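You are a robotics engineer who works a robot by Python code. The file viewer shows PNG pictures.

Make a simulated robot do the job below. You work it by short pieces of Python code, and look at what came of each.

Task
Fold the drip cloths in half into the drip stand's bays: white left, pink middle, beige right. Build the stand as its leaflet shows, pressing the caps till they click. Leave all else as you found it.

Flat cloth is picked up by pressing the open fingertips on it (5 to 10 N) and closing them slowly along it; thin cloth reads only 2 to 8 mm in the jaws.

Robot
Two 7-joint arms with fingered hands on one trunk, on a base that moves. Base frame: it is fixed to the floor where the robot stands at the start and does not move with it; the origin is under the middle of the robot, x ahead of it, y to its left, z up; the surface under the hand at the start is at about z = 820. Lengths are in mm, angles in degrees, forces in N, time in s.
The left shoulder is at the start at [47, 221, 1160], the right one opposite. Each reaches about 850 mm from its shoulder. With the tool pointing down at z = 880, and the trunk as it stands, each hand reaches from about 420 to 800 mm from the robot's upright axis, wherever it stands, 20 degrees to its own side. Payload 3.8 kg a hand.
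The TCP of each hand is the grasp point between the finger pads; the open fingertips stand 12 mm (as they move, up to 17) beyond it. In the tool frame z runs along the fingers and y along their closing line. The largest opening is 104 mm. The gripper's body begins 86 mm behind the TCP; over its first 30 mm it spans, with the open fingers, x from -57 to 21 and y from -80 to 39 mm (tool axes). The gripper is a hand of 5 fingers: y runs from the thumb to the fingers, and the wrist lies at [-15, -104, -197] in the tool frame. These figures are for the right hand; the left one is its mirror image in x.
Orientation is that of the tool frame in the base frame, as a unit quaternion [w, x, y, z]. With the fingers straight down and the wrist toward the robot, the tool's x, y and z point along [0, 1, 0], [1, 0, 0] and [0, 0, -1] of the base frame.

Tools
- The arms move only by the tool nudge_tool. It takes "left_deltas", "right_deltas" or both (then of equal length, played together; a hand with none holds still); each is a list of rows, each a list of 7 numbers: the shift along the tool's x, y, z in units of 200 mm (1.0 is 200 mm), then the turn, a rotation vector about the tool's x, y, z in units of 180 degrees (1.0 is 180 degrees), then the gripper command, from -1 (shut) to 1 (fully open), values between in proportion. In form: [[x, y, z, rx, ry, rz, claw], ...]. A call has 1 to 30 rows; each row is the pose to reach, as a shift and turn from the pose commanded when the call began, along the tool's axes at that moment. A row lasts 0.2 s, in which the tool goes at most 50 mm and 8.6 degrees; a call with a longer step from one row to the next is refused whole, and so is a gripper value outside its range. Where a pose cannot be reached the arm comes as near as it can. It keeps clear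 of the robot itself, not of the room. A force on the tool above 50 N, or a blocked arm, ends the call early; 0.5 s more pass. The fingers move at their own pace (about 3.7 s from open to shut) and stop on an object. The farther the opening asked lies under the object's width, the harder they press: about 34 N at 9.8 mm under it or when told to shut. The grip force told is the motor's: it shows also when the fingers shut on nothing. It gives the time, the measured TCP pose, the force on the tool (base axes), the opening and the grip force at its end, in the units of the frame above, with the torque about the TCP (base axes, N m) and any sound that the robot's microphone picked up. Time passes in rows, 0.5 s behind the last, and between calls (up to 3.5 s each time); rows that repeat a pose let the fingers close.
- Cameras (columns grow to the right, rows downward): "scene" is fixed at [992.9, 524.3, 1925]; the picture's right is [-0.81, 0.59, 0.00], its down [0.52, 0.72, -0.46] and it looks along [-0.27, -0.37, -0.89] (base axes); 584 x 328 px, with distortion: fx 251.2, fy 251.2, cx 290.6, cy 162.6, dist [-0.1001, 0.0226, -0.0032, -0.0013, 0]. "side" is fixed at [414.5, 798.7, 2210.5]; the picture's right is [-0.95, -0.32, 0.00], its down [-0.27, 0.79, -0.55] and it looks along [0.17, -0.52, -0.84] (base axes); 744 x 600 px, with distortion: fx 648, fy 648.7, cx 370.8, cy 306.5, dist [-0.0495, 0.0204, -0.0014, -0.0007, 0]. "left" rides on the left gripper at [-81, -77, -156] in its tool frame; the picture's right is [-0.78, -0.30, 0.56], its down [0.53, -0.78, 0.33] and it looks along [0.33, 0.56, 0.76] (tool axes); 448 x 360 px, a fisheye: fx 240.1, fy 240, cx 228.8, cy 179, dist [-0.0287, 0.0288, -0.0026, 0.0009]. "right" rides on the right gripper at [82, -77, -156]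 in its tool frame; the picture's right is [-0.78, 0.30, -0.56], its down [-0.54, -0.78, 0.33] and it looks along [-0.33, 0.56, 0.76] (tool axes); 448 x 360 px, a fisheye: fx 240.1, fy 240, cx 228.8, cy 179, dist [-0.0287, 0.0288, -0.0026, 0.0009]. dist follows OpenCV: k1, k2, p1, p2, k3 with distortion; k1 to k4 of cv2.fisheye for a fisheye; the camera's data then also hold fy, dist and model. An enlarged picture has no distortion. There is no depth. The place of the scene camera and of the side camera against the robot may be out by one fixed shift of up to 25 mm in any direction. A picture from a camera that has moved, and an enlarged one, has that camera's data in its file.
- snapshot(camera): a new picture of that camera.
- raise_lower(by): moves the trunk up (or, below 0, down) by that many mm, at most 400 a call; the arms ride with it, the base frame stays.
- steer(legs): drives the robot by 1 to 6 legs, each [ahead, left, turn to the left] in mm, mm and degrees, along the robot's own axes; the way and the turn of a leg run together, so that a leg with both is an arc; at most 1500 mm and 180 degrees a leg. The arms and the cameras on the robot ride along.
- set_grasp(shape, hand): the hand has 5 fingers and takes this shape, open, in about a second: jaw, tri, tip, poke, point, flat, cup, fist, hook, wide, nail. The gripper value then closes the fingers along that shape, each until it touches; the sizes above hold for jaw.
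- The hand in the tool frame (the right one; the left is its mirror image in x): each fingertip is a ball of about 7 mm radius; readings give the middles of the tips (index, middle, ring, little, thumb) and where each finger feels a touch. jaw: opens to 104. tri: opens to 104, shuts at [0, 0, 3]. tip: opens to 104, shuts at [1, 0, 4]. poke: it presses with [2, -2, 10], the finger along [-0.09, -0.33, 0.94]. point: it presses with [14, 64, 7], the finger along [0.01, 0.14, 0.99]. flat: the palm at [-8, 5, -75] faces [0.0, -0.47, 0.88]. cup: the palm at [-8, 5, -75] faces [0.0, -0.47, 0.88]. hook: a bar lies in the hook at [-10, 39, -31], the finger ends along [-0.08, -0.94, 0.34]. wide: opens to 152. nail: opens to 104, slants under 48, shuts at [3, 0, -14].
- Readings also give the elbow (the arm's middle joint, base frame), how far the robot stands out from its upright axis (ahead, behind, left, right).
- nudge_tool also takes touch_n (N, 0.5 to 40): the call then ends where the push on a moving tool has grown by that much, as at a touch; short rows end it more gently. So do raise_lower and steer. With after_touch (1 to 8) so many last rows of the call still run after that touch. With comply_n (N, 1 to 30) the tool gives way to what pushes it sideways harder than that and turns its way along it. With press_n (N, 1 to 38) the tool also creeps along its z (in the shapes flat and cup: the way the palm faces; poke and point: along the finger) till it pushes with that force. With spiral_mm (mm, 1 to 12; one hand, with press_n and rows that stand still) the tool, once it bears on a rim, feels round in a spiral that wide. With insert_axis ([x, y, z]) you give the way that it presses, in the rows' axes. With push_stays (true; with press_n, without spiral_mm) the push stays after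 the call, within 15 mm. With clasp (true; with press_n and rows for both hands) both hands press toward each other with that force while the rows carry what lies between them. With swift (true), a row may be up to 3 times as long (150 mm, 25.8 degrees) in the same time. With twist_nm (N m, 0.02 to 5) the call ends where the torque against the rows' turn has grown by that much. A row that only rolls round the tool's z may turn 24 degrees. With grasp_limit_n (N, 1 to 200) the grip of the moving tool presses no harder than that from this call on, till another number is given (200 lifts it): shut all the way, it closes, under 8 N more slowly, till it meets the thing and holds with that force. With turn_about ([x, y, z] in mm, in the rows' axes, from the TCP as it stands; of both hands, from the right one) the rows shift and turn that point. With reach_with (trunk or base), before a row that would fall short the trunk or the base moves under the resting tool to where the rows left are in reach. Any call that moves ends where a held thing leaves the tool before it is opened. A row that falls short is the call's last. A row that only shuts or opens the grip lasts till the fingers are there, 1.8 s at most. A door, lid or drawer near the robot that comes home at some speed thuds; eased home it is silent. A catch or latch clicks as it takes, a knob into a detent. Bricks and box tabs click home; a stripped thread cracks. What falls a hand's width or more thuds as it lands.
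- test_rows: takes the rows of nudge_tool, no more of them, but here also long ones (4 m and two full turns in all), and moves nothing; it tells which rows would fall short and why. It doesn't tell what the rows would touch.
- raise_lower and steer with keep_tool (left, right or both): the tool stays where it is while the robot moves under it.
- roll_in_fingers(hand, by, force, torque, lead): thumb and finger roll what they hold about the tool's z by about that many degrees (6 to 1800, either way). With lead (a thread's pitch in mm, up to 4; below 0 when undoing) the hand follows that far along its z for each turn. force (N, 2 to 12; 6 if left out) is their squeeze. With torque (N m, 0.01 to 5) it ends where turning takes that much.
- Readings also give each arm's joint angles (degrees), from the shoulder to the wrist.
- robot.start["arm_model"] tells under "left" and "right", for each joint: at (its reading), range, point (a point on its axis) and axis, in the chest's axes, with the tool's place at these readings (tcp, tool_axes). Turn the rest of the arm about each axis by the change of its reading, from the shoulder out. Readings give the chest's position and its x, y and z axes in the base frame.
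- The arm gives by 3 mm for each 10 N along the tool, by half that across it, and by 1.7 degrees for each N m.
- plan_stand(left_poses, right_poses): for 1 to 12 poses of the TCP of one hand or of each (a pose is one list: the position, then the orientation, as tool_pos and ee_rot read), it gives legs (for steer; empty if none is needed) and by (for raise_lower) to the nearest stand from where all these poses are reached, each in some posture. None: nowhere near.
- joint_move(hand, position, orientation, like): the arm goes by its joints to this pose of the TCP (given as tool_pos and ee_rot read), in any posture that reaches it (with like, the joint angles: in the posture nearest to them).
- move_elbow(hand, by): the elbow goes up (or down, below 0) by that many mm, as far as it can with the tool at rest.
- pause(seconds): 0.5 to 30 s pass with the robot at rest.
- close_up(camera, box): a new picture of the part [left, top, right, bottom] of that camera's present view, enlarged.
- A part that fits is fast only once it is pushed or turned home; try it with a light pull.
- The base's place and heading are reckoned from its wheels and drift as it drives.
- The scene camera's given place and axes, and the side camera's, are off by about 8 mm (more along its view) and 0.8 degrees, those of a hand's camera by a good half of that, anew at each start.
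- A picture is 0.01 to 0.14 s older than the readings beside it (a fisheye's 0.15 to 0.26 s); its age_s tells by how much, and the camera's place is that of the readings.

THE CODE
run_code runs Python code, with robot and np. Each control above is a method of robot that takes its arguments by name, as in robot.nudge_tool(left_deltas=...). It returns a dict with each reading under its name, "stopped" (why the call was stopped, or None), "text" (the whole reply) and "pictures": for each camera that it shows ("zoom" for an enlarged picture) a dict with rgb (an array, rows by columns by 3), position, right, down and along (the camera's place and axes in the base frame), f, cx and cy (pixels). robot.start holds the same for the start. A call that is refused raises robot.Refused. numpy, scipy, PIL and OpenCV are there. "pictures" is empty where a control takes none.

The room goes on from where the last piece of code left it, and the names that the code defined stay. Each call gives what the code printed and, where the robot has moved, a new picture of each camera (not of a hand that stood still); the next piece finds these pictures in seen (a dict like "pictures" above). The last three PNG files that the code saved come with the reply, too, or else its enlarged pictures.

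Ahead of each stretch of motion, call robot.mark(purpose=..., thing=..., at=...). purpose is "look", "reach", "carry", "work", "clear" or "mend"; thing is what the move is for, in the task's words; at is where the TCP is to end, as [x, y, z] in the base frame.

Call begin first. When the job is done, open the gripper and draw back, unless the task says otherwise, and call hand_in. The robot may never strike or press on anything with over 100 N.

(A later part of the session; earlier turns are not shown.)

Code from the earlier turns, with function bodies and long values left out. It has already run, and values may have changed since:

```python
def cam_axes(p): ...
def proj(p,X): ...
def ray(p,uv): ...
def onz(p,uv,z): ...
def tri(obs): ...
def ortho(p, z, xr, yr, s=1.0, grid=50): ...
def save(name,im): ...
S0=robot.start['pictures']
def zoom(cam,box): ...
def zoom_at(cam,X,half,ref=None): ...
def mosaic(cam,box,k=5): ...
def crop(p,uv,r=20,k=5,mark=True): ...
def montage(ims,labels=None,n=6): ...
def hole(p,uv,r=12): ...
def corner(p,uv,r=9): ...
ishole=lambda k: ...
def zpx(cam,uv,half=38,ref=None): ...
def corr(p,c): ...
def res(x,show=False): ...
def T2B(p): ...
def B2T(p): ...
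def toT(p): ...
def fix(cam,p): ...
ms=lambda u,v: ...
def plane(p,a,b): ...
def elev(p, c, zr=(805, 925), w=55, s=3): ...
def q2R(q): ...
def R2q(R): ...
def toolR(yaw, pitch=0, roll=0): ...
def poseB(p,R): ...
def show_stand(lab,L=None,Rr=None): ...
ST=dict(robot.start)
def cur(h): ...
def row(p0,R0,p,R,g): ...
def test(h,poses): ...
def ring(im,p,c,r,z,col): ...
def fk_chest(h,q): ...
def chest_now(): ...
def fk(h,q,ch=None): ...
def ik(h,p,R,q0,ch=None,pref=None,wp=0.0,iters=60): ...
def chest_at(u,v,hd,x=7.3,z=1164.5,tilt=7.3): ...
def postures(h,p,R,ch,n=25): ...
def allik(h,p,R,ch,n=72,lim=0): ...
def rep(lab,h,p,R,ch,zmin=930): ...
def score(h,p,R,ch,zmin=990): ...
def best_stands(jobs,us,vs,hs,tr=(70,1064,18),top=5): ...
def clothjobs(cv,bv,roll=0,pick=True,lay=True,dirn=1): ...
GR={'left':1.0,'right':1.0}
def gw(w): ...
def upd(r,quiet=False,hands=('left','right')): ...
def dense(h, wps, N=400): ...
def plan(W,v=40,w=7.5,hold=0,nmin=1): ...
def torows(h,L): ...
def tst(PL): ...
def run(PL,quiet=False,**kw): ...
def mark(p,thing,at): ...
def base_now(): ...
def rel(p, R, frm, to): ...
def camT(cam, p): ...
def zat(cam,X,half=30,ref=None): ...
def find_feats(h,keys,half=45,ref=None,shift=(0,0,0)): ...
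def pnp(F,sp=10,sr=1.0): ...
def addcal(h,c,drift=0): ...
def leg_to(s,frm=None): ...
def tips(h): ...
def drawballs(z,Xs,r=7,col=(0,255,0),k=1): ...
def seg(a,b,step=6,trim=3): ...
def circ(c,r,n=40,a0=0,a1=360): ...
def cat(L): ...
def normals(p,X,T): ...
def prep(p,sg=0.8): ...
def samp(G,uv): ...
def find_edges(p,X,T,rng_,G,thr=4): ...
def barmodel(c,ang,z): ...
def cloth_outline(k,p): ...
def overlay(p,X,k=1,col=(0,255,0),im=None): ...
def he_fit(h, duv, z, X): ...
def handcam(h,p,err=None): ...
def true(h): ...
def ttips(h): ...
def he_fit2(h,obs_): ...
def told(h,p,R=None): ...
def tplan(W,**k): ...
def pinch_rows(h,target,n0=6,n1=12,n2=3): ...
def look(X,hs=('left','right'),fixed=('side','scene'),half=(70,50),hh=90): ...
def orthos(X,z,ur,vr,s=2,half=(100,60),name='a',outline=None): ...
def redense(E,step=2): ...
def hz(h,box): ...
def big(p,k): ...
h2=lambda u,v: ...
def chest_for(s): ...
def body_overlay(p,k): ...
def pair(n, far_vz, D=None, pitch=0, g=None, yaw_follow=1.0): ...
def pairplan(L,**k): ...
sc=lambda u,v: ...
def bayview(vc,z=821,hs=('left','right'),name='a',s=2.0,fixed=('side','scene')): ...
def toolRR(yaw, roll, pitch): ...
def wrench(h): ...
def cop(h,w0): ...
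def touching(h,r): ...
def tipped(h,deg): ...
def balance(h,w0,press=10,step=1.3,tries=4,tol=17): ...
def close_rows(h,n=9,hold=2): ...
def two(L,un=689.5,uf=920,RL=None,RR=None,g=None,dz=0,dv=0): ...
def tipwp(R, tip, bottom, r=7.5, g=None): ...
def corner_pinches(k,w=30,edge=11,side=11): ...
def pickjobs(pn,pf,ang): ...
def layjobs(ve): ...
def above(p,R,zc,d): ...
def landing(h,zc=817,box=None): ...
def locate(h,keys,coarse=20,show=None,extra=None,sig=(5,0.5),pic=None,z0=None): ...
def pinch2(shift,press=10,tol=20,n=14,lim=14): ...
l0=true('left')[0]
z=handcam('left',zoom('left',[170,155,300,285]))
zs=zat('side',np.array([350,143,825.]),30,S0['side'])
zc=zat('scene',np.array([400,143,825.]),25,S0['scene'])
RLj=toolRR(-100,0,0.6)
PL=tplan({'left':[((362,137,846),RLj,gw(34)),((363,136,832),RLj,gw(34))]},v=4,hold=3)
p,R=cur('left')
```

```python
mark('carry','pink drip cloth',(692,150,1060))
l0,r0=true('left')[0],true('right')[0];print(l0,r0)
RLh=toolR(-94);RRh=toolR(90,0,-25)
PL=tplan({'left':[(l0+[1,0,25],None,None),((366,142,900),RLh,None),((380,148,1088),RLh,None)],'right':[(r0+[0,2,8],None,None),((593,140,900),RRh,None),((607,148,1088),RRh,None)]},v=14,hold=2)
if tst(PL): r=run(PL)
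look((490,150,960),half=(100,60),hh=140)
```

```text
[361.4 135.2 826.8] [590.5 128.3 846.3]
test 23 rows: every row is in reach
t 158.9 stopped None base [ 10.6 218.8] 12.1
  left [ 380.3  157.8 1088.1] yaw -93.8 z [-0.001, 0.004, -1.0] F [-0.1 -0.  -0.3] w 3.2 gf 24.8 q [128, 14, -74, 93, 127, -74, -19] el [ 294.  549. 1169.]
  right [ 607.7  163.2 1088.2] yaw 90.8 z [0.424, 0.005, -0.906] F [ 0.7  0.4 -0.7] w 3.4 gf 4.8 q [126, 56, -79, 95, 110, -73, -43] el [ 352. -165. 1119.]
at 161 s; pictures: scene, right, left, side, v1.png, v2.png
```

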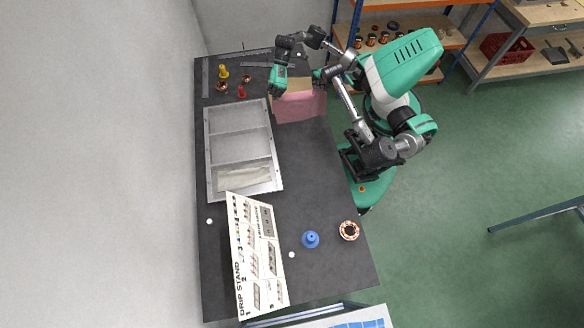

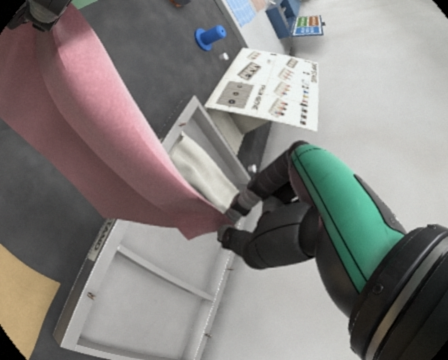

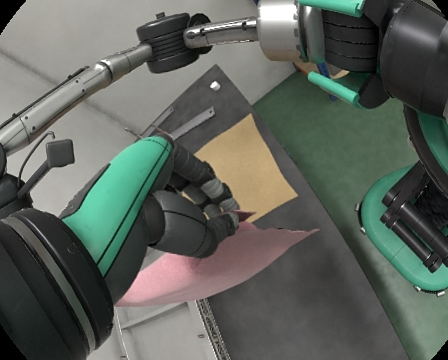

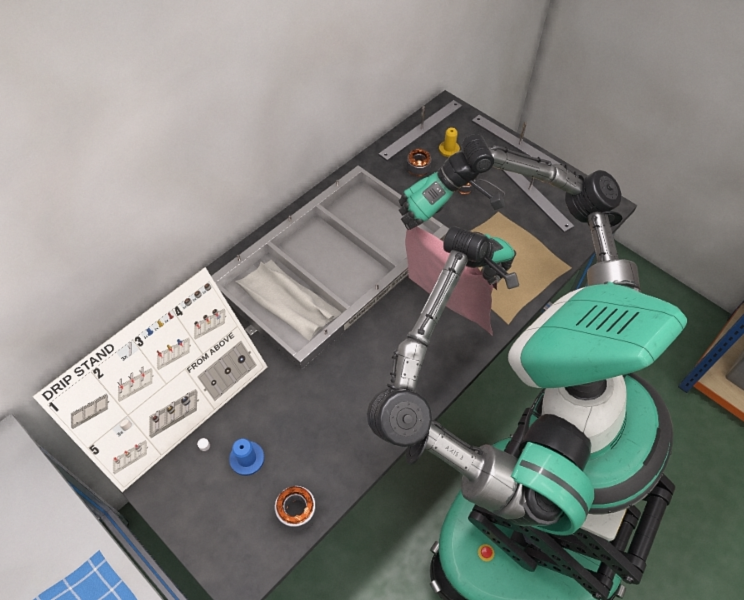

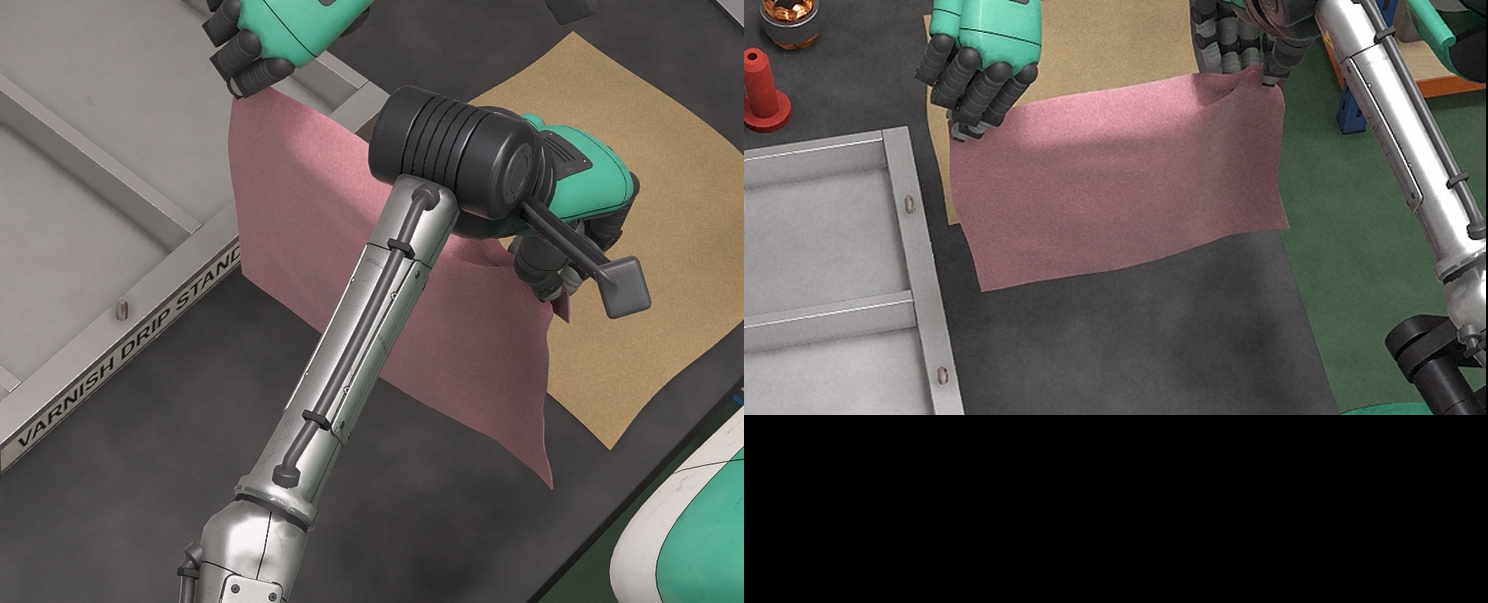

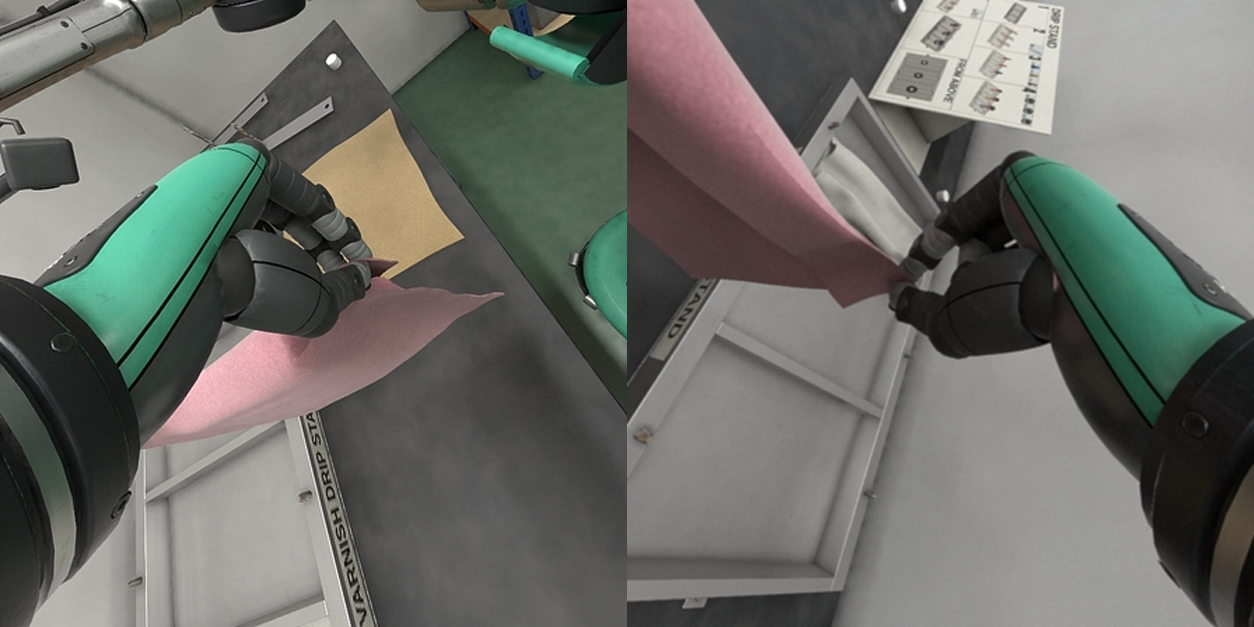

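```python
locate('left',['b','tray','table'],4);locate('right',['tray','leaf','b'],4)
V={'side':zat('side',np.array((490,150,960.)),100,S0['side']),'scene':zat('scene',np.array((490,150,960.)),60,S0['scene'])}
Lr=handcam('left',seen['left']);Rr_=handcam('right',seen['right'])
print('near low',tri([(V['side'],(552,489)),(V['scene'],sc(1290,229)),(Lr,(320,230))]))
print('far low',tri([(V['side'],(241,274)),(V['scene'],sc(981,292)),(Rr_,(106,218))]))
print('near flap',tri([(V['side'],(569,323)),(Lr,(252,213))]))
print('far flap',onz(Rr_,(189,240),1030),onz(Rr_,(189,240),1045))
print('mid low',onz(V['scene'],[sc(1130,265)],880))
```

```text
left err [-1.2 -9.8 -2.8] [0.04, 0.15, -0.39] pts 239 / 296 med px 0.16 true [ 379.2  148.  1085.3]
right err [ -0.5 -16.6  -0.7] [0.17, 0.05, -0.9] pts 471 / 633 med px 0.22 true [ 607.3  146.6 1087.5]
near low (array([337.7, 148.9, 902.5]), [np.float64(2.8803307680252566), np.float64(2.356677823163932), np.float64(1.5336469251431097)])
far low (array([600.4, 144.8, 878.8]), [np.float64(2.478126296095937), np.float64(2.7075890843586246), np.float64(3.5160006252480582)])
near flap (array([ 358.8,  150.5, 1075.8]), [np.float64(2.7927476354159073), np.float64(2.792747635415948)])
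far flap [[ 625.3  138.2 1030. ]] [[ 610.3  131.8 1045. ]]
mid low [[471.8 145.7 880. ]]
at 167 s; pictures: 466_zoom.png, 467_zoom.png
```

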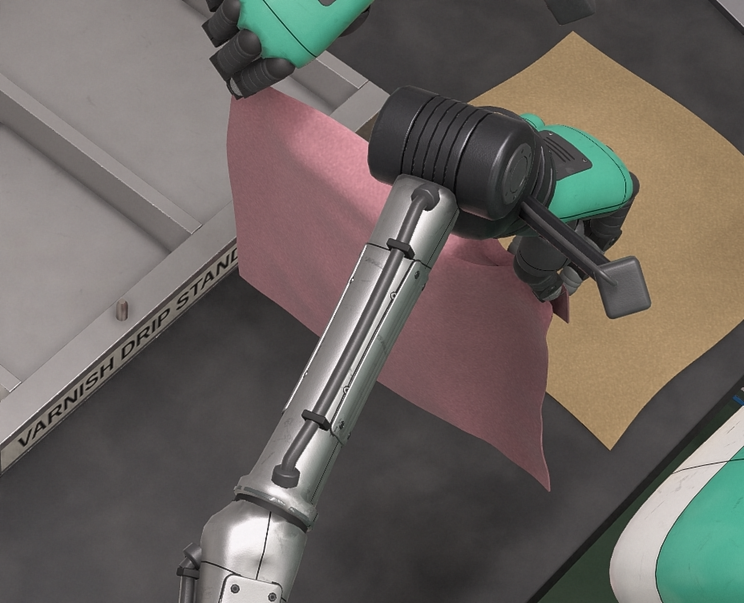

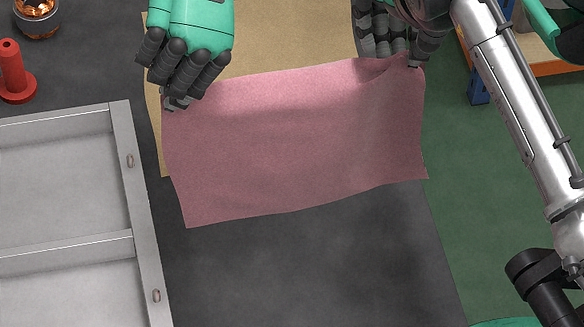

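```python
r=upd(robot.steer(legs=[leg_to((183,226,12))]))
locate('left',['b','tray','table'],10);locate('right',['tray','leaf','b'],10)
def two2(L,un,uf,RL,RR,g=None):
    return {'left':[((un,a,b),RL,g) for a,b,c,d in L],'right':[((uf,c,d),RR,g) for a,b,c,d in L]}
PL=tplan(two2([(148,1066,148,1086)],697,924,RLh,RRh),v=16,hold=1)
if tst(PL): run(PL,quiet=True)
PL=tplan(two2([(144,1030,144,1050)],697,924,RLh,RRh),v=10,hold=6)
if tst(PL): run(PL)
locate('left',['b','tray','table'],3);locate('right',['tray','leaf'],3)
look((804,150,920),half=(100,60),hs=())
V={'side':zat('side',np.array((804,150,920.)),100,S0['side']),'scene':zat('scene',np.array((804,150,920.)),60,S0['scene'])}
```

```text
t 173.6 stopped None base [181.6 228.2] 12.4
  left [ 551.6  166.  1089. ] yaw -93.7 z [0.001, 0.004, -1.0] F [-0.4 -0.2 -0.8] w 3.2 gf 25.0 q [128, 14, -74, 93, 127, -74, -19] el [ 466.  557. 1169.]
  right [ 779.5  171.7 1089.2] yaw 90.8 z [0.425, 0.005, -0.905] F [ 0.3  0.4 -0.4] w 3.4 gf 4.5 q [126, 56, -79, 95, 110, -73, -43] el [ 526. -157. 1119.]
left err [ -4.9 -12.2  -2.7] [0.02, -0.07, -0.42] pts 319 / 417 med px 0.2 true [ 546.7  153.7 1086.3]
right err [ -1.7 -19.1  -1.4] [0.22, 0.15, -0.92] pts 524 / 694 med px 0.24 true [ 777.9  152.7 1087.8]
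test 12 rows: every row is in reach
test 11 rows: every row is in reach
t 181.3 stopped None base [181.5 228.2] 12.4
  left [ 702.6  155.6 1032.7] yaw -93.7 z [-0.001, -0.004, -1.0] F [-0.   0.1  0.3] w 3.2 gf 25.1 q [123, -3, -83, 56, 128, -78, -44] el [ 495.  479. 1139.]
  right [ 925.7  163.3 1051.5] yaw 91.0 z [0.423, 0.002, -0.906] F [ 0.6  0.5 -0.8] w 3.4 gf 4.1 q [120, 37, -80, 54, 110, -74, -68] el [ 579.  -67. 1115.]
left err [ -3.  -13.7  -1.5] [0.11, 0.08, -0.36] pts 407 / 463 med px 0.19 true [ 699.6  141.9 1031.2]
right err [ -2.  -21.7  -1.7] [0.2, 0.02, -0.94] pts 358 / 449 med px 0.26 true [ 923.7  141.6 1049.8]
at 185 s; pictures: scene, right, left, side, v1.png
```

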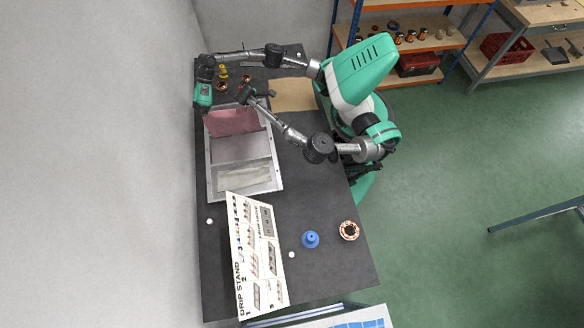

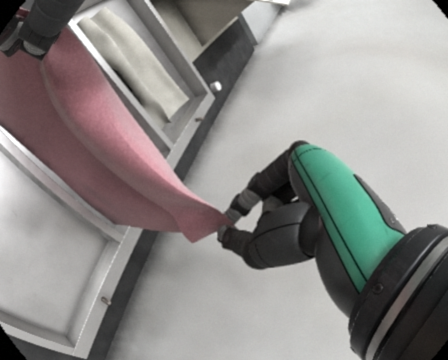

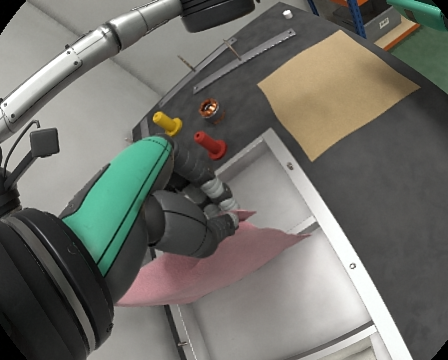

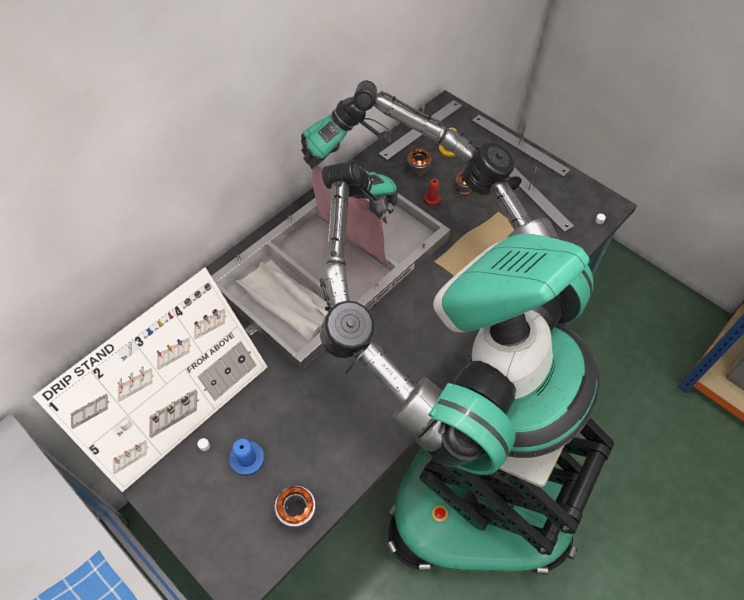

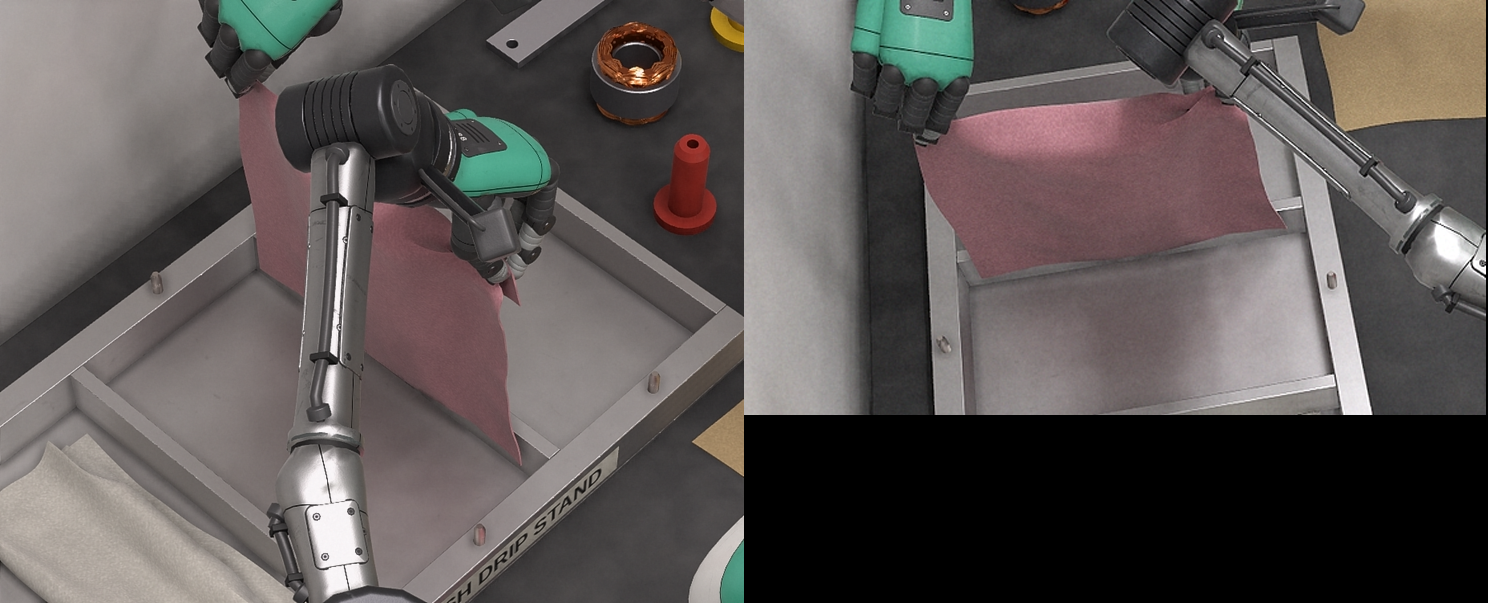

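```python
Lr=handcam('left',seen['left']);Rr_=handcam('right',seen['right'])
n_,e1=tri([(V['side'],(521,464)),(V['scene'],sc(1287,228)),(Lr,(311,236))]);f_,e2=tri([(V['side'],(258,268)),(V['scene'],sc(982,278)),(Rr_,(117,224))])
print(n_,np.round(e1,1),f_,np.round(e2,1),onz(V['scene'],[sc(1130,254),sc(1200,242),sc(1060,268)],(n_[2]+f_[2])/2))
```

```text
[673.3 140.4 845.1] [1.5 1.1 2.4] [936.  140.5 844.5] [1.4 1.6 2.9] [[808.3 140.9 844.8]
 [747.9 140.3 844.8]
 [868.4 143.6 844.8]]
at 185 s; pictures: none, as the robot has not moved
```

```python
mark('work','pink drip cloth',(697,224,833))
PL=tplan(two2([(143,1016,143,1035),(153,1006,153,1025),(195,974,195,993),(270,906,270,925)],698,923,RLh,RRh),v=13,hold=1)
if tst(PL): run(PL)
locate('left',['b','tray','table'],3);locate('right',['tray','leaf'],3)
bayview(213.3)
```

```text
test 17 rows: every row is in reach
t 190.0 stopped None base [181.5 228.2] 12.4
  left [699.9 283.3 907.3] yaw -93.8 z [-0.001, -0.004, -1.0] F [ 0.1 -0.3  0. ] w 3.2 gf 24.9 q [112, 22, -90, 80, 125, -69, -52] el [ 473.  602. 1080.]
  right [925.5 290.8 926.6] yaw 90.9 z [0.425, 0.0, -0.905] F [ 0.4  0.2 -0.7] w 3.4 gf 4.1 q [110, 26, -86, 57, 105, -56, -60] el [ 599.  -15. 1070.]
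left err [ -1.1 -12.4  -0.8] [0.12, 0.06, -0.27] pts 452 / 480 med px 0.22 true [698.7 270.9 906.5]
right err [  2.5 -21.5  -2.1] [0.38, 0.3, -0.87] pts 211 / 278 med px 0.32 true [928.  269.3 924.5]
at 192 s; pictures: scene, right, left, side, a.png
```

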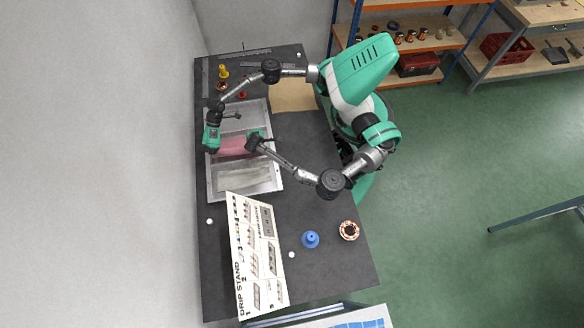

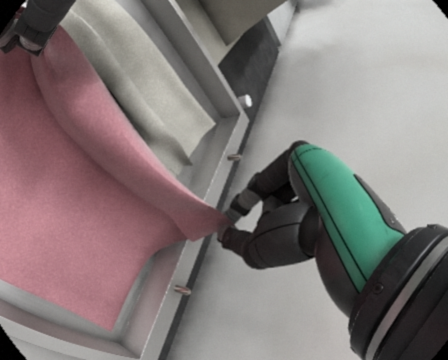

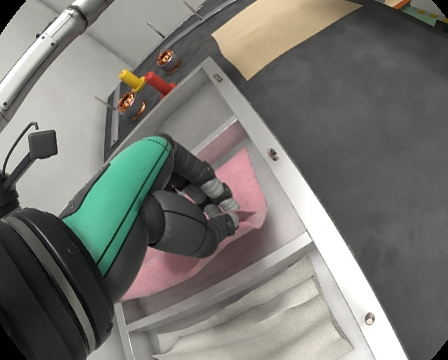

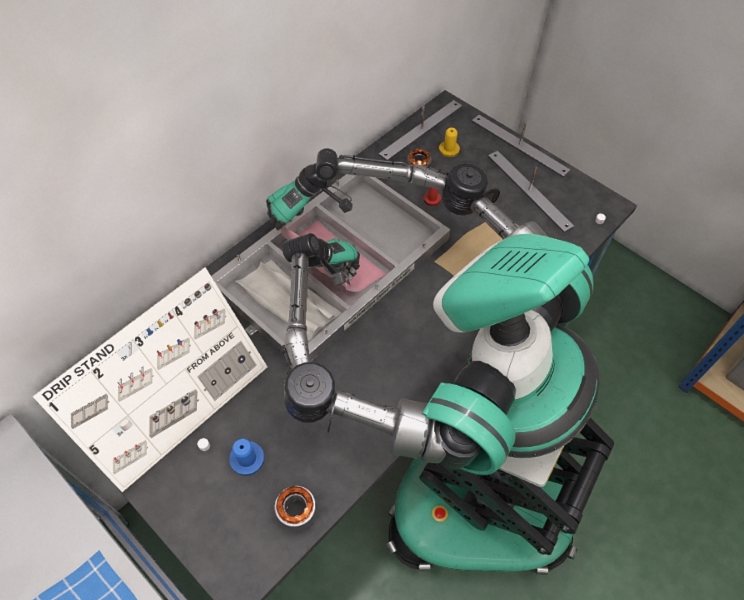

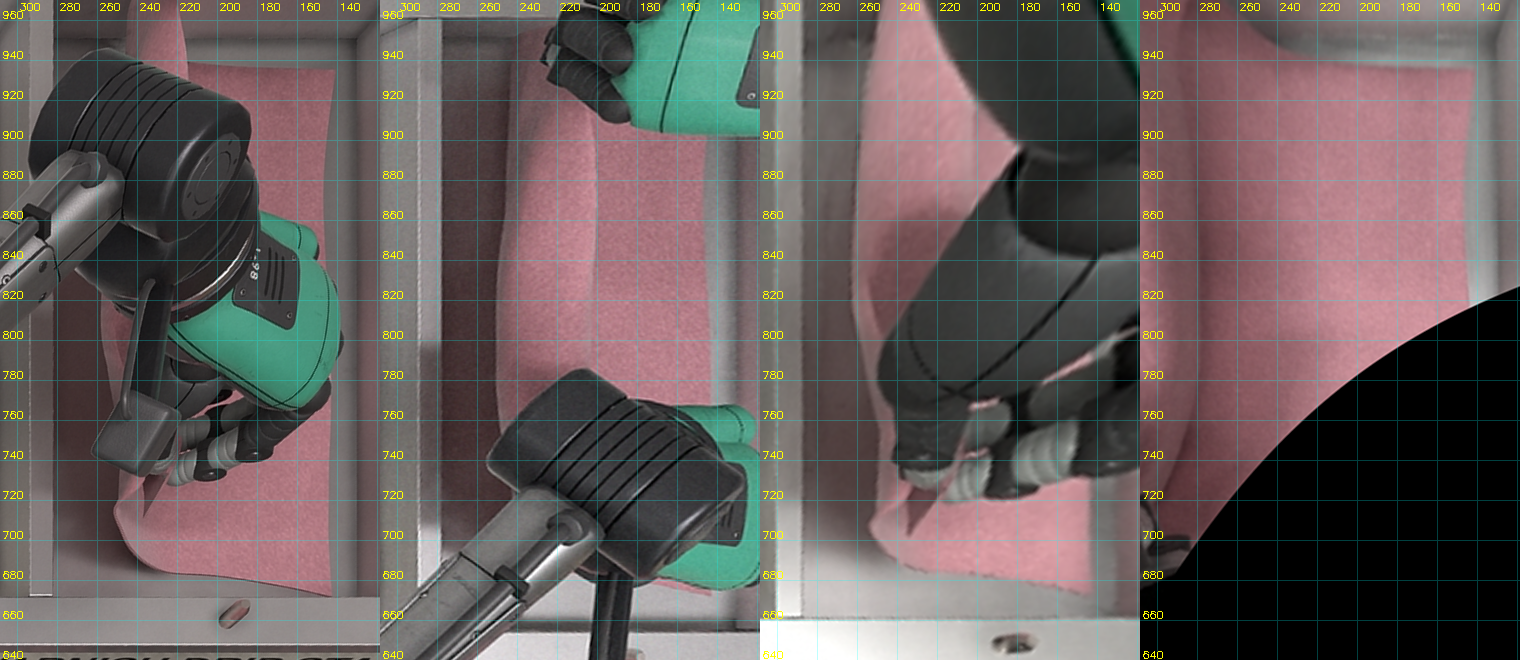

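```python
PL=tplan(two2([(290,906,290,925)],698,924,RLh,RRh),v=7,hold=1);run(PL,quiet=True)
z=handcam('right',robot.snapshot(camera='right')['pictures']['right']);zs=zat('side',np.array((804,213,820.)),75,S0['side'])
X,T=seg((700,150,820.5),(900,150,820.5),10);f,n,ok,b=find_edges(zs,X,T,22,prep(zs,1.2),6);E_=onz(zs,f[ok],820.5);print(np.median(E_[:,1]),E_[:,1].round())
ve=float(np.clip(np.median(E_[:,1])-4,141,160));print('ve',ve)
PL=tplan(two2([(ve+100,902,ve+95,920),(ve+68,884,ve+55,903),(ve+50,865,ve+28,878)],697,923,RLh,RRh),v=13,hold=2)
if tst(PL): run(PL)
locate('left',['b','tray','table'],3);locate('right',['tray','leaf'],3)
bayview(213.3);look((804,200,850),half=(75,42),hh=110)
```

```text
160.76367269265626 [161. 159. 161. 162.]
ve 156.76367269265626
test 13 rows: every row is in reach
t 200.5 stopped None base [181.5 228.2] 12.4
  left [697.5 218.9 864.9] yaw -93.9 z [0.008, 0.001, -1.0] F [-0.2  0.   0.2] w 3.2 gf 25.3 q [109, 14, -92, 78, 120, -63, -49] el [ 493.  562. 1063.]
  right [920.7 206.4 880. ] yaw 90.9 z [0.43, 0.001, -0.903] F [ 0.6  0.3 -0.8] w 3.4 gf 4.6 q [104, 41, -85, 69, 105, -54, -65] el [ 581.  -85. 1045.]
left err [ -1.8 -12.7  -1.3] [0.18, 0.01, -0.25] pts 319 / 364 med px 0.17 true [695.7 206.1 863.6]
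right err [  0.6 -20.8  -1.6] [-0.01, 0.05, -1.18] pts 242 / 264 med px 0.27 true [921.3 185.6 878.4]
at 202 s; pictures: scene, right, left, side, a.png, v1.png, v2.png
```

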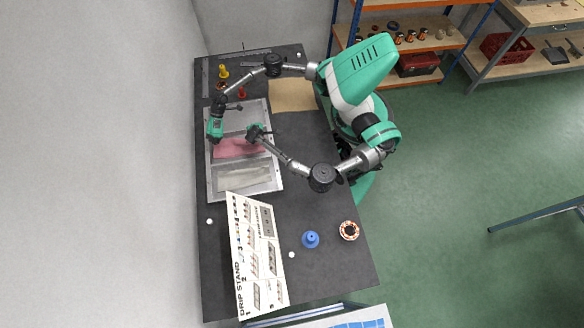

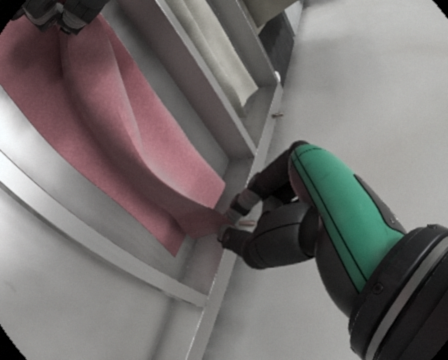

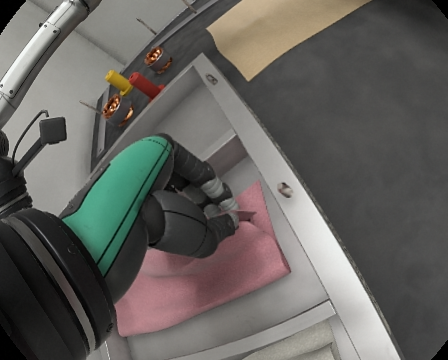

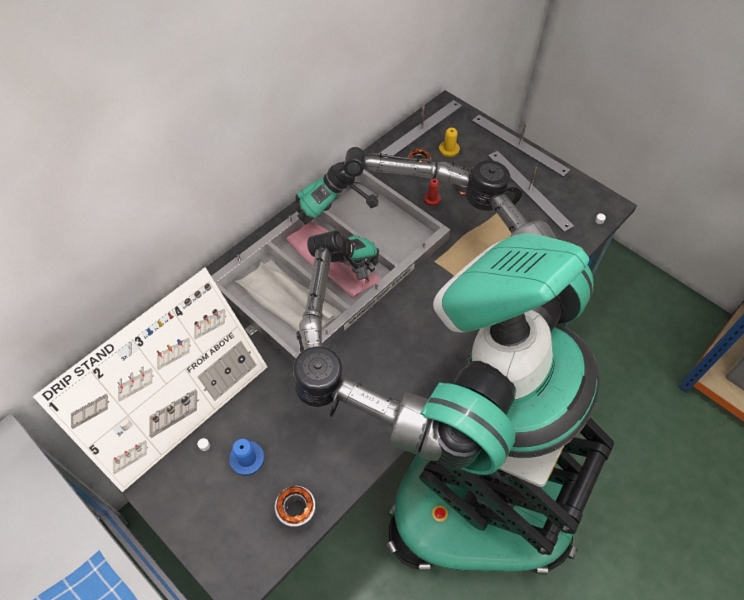

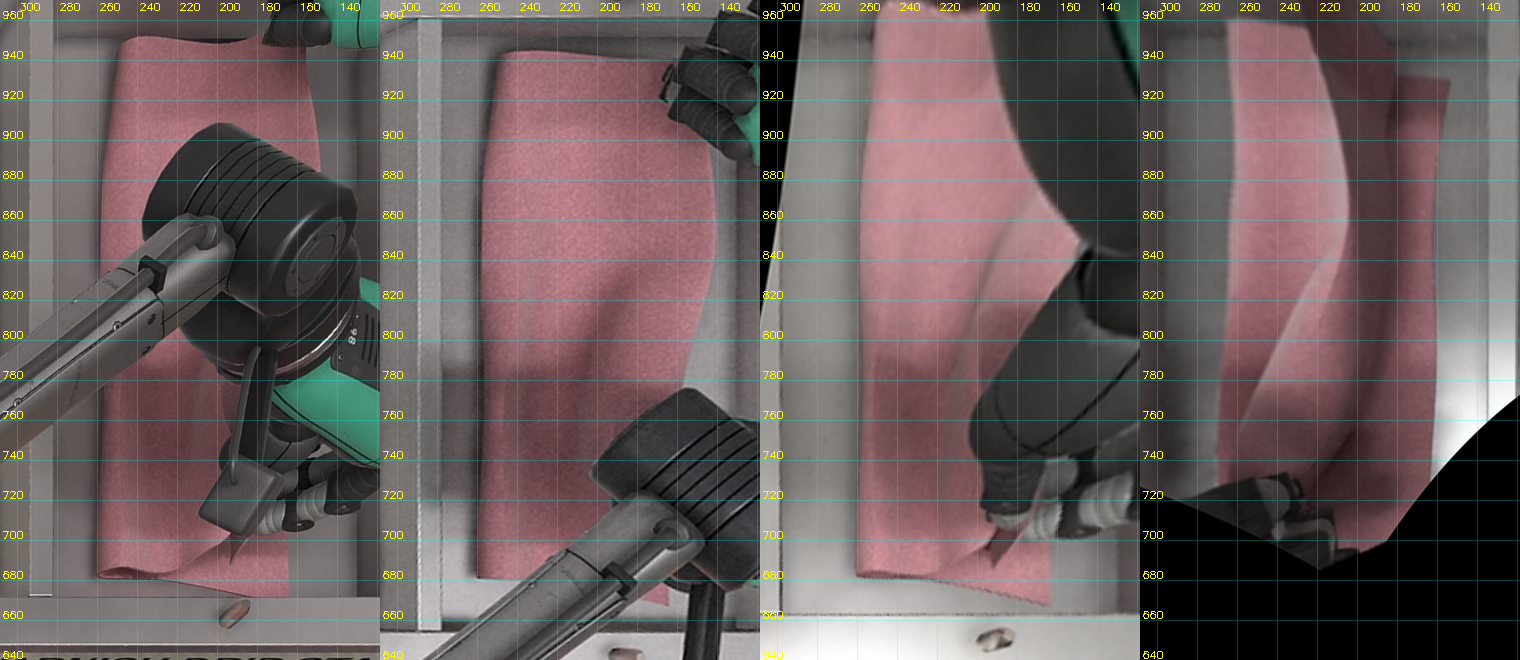

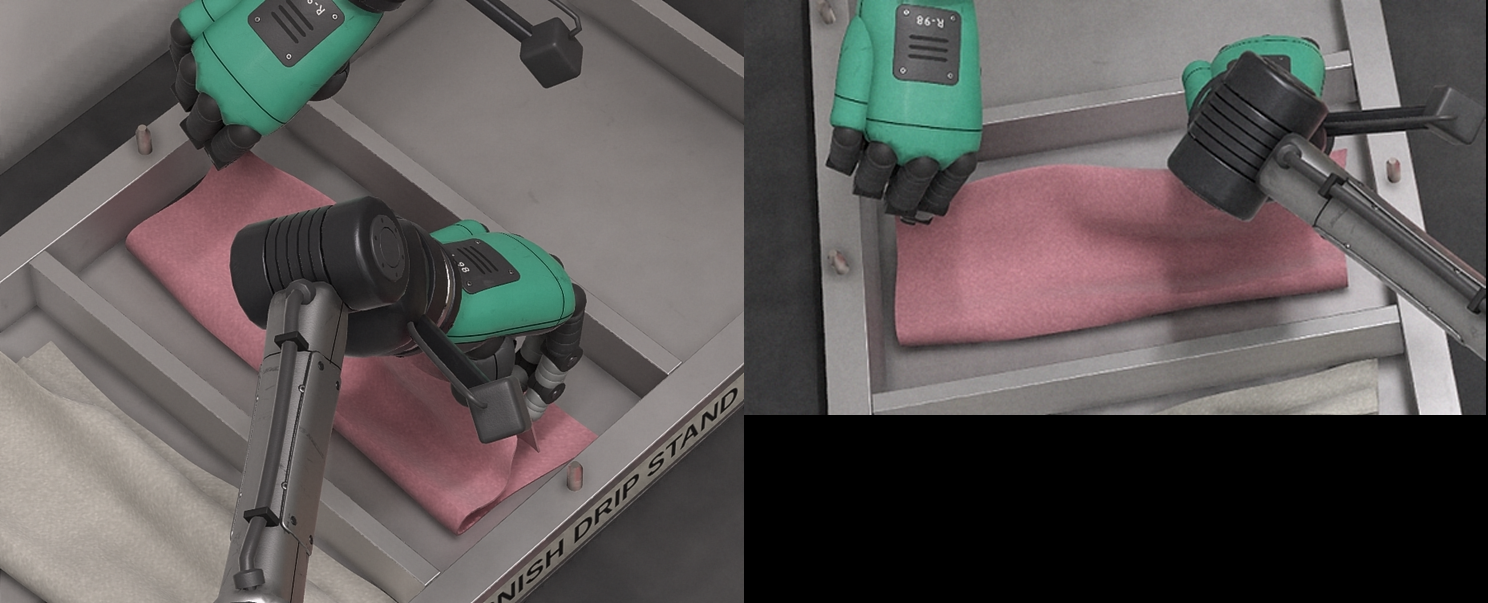

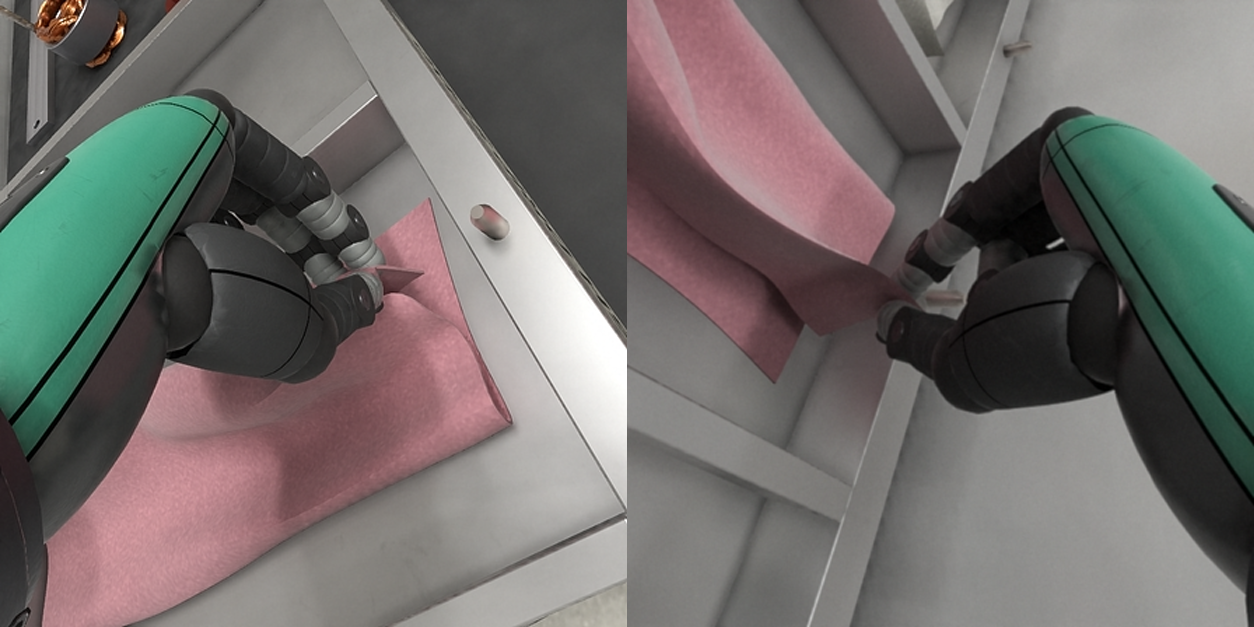

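```python
import inspect
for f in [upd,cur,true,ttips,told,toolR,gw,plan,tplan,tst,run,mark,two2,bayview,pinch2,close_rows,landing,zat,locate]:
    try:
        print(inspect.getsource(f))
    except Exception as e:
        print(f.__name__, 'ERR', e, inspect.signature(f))
```

```text
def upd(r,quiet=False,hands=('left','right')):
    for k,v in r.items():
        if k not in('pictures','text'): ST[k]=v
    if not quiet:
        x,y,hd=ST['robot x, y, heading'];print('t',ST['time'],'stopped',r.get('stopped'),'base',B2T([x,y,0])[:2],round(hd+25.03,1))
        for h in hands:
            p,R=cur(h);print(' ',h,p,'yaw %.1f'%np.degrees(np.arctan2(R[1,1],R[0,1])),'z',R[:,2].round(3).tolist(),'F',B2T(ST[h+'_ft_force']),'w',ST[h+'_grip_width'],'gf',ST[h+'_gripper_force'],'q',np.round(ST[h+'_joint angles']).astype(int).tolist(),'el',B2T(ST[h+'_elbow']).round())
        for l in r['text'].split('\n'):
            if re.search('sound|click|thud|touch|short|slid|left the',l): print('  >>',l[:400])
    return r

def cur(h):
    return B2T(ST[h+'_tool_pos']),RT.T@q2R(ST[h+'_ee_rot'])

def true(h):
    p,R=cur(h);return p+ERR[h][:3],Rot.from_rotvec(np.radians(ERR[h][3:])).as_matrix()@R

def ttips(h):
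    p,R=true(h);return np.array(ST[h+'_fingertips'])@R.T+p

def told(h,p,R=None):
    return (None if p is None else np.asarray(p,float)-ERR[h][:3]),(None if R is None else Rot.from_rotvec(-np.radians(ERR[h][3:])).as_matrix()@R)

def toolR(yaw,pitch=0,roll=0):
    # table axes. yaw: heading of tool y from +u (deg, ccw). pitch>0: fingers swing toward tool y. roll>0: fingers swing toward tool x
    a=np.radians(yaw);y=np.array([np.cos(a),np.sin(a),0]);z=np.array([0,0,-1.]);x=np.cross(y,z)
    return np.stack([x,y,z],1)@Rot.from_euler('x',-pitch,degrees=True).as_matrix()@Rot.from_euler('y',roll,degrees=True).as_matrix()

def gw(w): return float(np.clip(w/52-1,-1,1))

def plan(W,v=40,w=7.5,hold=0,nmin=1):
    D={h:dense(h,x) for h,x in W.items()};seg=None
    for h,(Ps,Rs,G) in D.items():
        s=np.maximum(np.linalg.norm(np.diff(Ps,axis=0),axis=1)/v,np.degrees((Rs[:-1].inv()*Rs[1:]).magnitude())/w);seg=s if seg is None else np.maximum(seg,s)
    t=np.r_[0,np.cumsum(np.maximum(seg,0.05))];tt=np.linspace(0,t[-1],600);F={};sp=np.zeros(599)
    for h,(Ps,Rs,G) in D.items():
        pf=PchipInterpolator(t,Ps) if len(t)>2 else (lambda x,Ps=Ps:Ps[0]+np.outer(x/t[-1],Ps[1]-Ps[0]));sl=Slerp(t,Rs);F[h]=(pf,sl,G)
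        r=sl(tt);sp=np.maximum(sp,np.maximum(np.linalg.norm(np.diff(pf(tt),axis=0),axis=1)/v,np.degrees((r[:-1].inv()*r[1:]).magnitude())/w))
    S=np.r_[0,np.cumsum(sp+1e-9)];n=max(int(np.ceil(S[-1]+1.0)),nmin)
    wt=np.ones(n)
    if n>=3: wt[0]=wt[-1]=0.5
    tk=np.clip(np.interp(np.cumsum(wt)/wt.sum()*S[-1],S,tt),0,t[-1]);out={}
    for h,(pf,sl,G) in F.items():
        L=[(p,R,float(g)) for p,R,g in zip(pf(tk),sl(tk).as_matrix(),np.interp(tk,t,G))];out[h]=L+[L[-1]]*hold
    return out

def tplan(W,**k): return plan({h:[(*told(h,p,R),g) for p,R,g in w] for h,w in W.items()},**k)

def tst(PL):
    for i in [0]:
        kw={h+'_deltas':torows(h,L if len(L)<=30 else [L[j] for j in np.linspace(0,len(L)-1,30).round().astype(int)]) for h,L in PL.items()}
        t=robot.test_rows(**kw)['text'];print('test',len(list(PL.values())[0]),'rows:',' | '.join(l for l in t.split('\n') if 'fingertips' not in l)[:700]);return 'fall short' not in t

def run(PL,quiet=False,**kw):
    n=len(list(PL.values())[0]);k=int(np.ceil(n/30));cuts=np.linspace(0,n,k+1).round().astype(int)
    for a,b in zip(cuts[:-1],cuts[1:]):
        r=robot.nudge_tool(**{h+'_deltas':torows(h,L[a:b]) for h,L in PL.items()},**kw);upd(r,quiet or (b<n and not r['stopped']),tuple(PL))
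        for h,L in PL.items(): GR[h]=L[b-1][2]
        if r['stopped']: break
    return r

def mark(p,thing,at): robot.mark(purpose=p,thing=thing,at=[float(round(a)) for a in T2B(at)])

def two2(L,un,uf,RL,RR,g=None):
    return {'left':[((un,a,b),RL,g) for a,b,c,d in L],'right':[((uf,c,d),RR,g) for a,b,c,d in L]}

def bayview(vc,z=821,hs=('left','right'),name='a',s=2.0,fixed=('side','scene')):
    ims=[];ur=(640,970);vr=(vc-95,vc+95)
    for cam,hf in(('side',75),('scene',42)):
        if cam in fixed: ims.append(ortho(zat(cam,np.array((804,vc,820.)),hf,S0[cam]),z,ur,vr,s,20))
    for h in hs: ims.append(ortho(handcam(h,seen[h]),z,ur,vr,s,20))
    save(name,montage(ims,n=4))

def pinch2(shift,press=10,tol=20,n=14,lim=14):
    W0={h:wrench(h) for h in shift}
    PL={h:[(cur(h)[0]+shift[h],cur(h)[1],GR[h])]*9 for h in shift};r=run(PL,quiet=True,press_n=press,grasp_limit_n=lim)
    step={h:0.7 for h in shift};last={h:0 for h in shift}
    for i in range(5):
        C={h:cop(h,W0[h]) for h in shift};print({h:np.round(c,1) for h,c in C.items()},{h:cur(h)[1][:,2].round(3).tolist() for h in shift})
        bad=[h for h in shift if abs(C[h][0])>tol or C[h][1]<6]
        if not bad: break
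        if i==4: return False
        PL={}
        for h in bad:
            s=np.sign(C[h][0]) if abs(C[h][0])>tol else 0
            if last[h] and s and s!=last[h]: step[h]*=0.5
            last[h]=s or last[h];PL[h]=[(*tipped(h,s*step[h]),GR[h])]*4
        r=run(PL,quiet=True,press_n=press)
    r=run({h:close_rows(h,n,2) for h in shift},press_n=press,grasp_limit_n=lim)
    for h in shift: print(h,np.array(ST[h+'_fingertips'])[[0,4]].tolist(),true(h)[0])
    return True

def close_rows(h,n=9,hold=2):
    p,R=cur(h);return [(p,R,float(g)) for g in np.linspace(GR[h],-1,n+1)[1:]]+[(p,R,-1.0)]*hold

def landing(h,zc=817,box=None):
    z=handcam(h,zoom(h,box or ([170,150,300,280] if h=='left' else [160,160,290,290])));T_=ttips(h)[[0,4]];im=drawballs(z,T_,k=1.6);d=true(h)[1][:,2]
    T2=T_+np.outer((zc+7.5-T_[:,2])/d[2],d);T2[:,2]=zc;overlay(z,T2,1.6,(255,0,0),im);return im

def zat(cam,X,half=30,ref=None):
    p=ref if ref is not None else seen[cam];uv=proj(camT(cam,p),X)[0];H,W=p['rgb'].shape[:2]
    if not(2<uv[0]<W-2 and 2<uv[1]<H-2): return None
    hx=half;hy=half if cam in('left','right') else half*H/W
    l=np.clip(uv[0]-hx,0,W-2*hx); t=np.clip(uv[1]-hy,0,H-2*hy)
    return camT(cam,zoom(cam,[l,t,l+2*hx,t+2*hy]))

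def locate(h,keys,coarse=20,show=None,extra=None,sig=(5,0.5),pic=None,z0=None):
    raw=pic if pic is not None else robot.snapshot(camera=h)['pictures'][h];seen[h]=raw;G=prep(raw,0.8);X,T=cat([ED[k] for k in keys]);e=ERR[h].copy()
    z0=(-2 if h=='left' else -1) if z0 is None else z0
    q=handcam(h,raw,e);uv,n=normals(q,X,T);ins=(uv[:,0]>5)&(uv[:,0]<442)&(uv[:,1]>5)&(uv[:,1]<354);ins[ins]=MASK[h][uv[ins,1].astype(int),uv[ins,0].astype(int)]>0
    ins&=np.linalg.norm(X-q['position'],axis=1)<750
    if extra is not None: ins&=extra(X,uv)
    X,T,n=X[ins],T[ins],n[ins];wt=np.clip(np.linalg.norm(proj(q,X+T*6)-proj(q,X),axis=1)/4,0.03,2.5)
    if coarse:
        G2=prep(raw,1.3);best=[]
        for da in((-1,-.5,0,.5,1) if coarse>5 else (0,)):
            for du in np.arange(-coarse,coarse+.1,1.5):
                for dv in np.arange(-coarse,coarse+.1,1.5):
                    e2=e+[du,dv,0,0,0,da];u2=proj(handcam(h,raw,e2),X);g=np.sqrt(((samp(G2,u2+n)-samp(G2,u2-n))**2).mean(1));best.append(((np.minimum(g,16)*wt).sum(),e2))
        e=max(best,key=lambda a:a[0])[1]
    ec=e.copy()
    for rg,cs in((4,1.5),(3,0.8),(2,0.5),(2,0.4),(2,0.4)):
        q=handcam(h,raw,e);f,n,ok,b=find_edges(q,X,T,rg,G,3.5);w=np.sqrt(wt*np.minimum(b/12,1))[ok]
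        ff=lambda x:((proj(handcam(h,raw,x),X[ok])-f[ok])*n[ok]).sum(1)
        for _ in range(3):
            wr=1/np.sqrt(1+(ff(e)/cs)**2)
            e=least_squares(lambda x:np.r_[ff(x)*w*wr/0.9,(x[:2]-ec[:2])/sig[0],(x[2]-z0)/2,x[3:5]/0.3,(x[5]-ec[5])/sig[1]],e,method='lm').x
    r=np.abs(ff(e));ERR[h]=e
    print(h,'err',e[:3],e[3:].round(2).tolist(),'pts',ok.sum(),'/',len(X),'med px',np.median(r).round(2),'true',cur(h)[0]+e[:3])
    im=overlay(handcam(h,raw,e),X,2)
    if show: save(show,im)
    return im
at 202 s; pictures: none, as the robot has not moved
```

```python
for h in ('left','right'):
    seen[h]=robot.snapshot(camera=h)['pictures'][h]
    print(h,true(h)[0],ttips(h).round(1).tolist(),ST[h+'_grip_width'],GR[h])
bayview(213.3)
save('b',montage([big(seen['left']['rgb'],2),big(seen['right']['rgb'],2)],n=2))
```

```text
left [695.7 206.1 863.6] [[690.5, 195.9, 859.4], [707.2, 195.3, 858.9], [724.3, 199.5, 863.5], [737.3, 196.2, 875.3], [696.1, 206.6, 863.1]] 3.2 -1.0
right [921.3 185.6 878.4] [[922.0, 194.1, 874.4], [904.5, 183.2, 932.8], [917.2, 180.4, 946.8], [924.9, 179.2, 956.1], [922.5, 179.5, 876.6]] 3.4 -1.0
Traceback (most recent call last):
  File "code82", line 5, in <module>
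    save('b',montage([big(seen['left']['rgb'],2),big(seen['right']['rgb'],2)],n=2))
                      ~~~^^^^^^^^^^^^^^^^^^^^^^^
  File "code33", line 7, in big
    def big(p,k): return cv2.resize(p['rgb'],None,fx=k,fy=k,interpolation=cv2.INTER_CUBIC)
                                    ~^^^^^^^
IndexError: only integers, slices (`:`), ellipsis (`...`), numpy.newaxis (`None`) and integer or boolean arrays are valid indices
at 202 s; pictures: a.png
```

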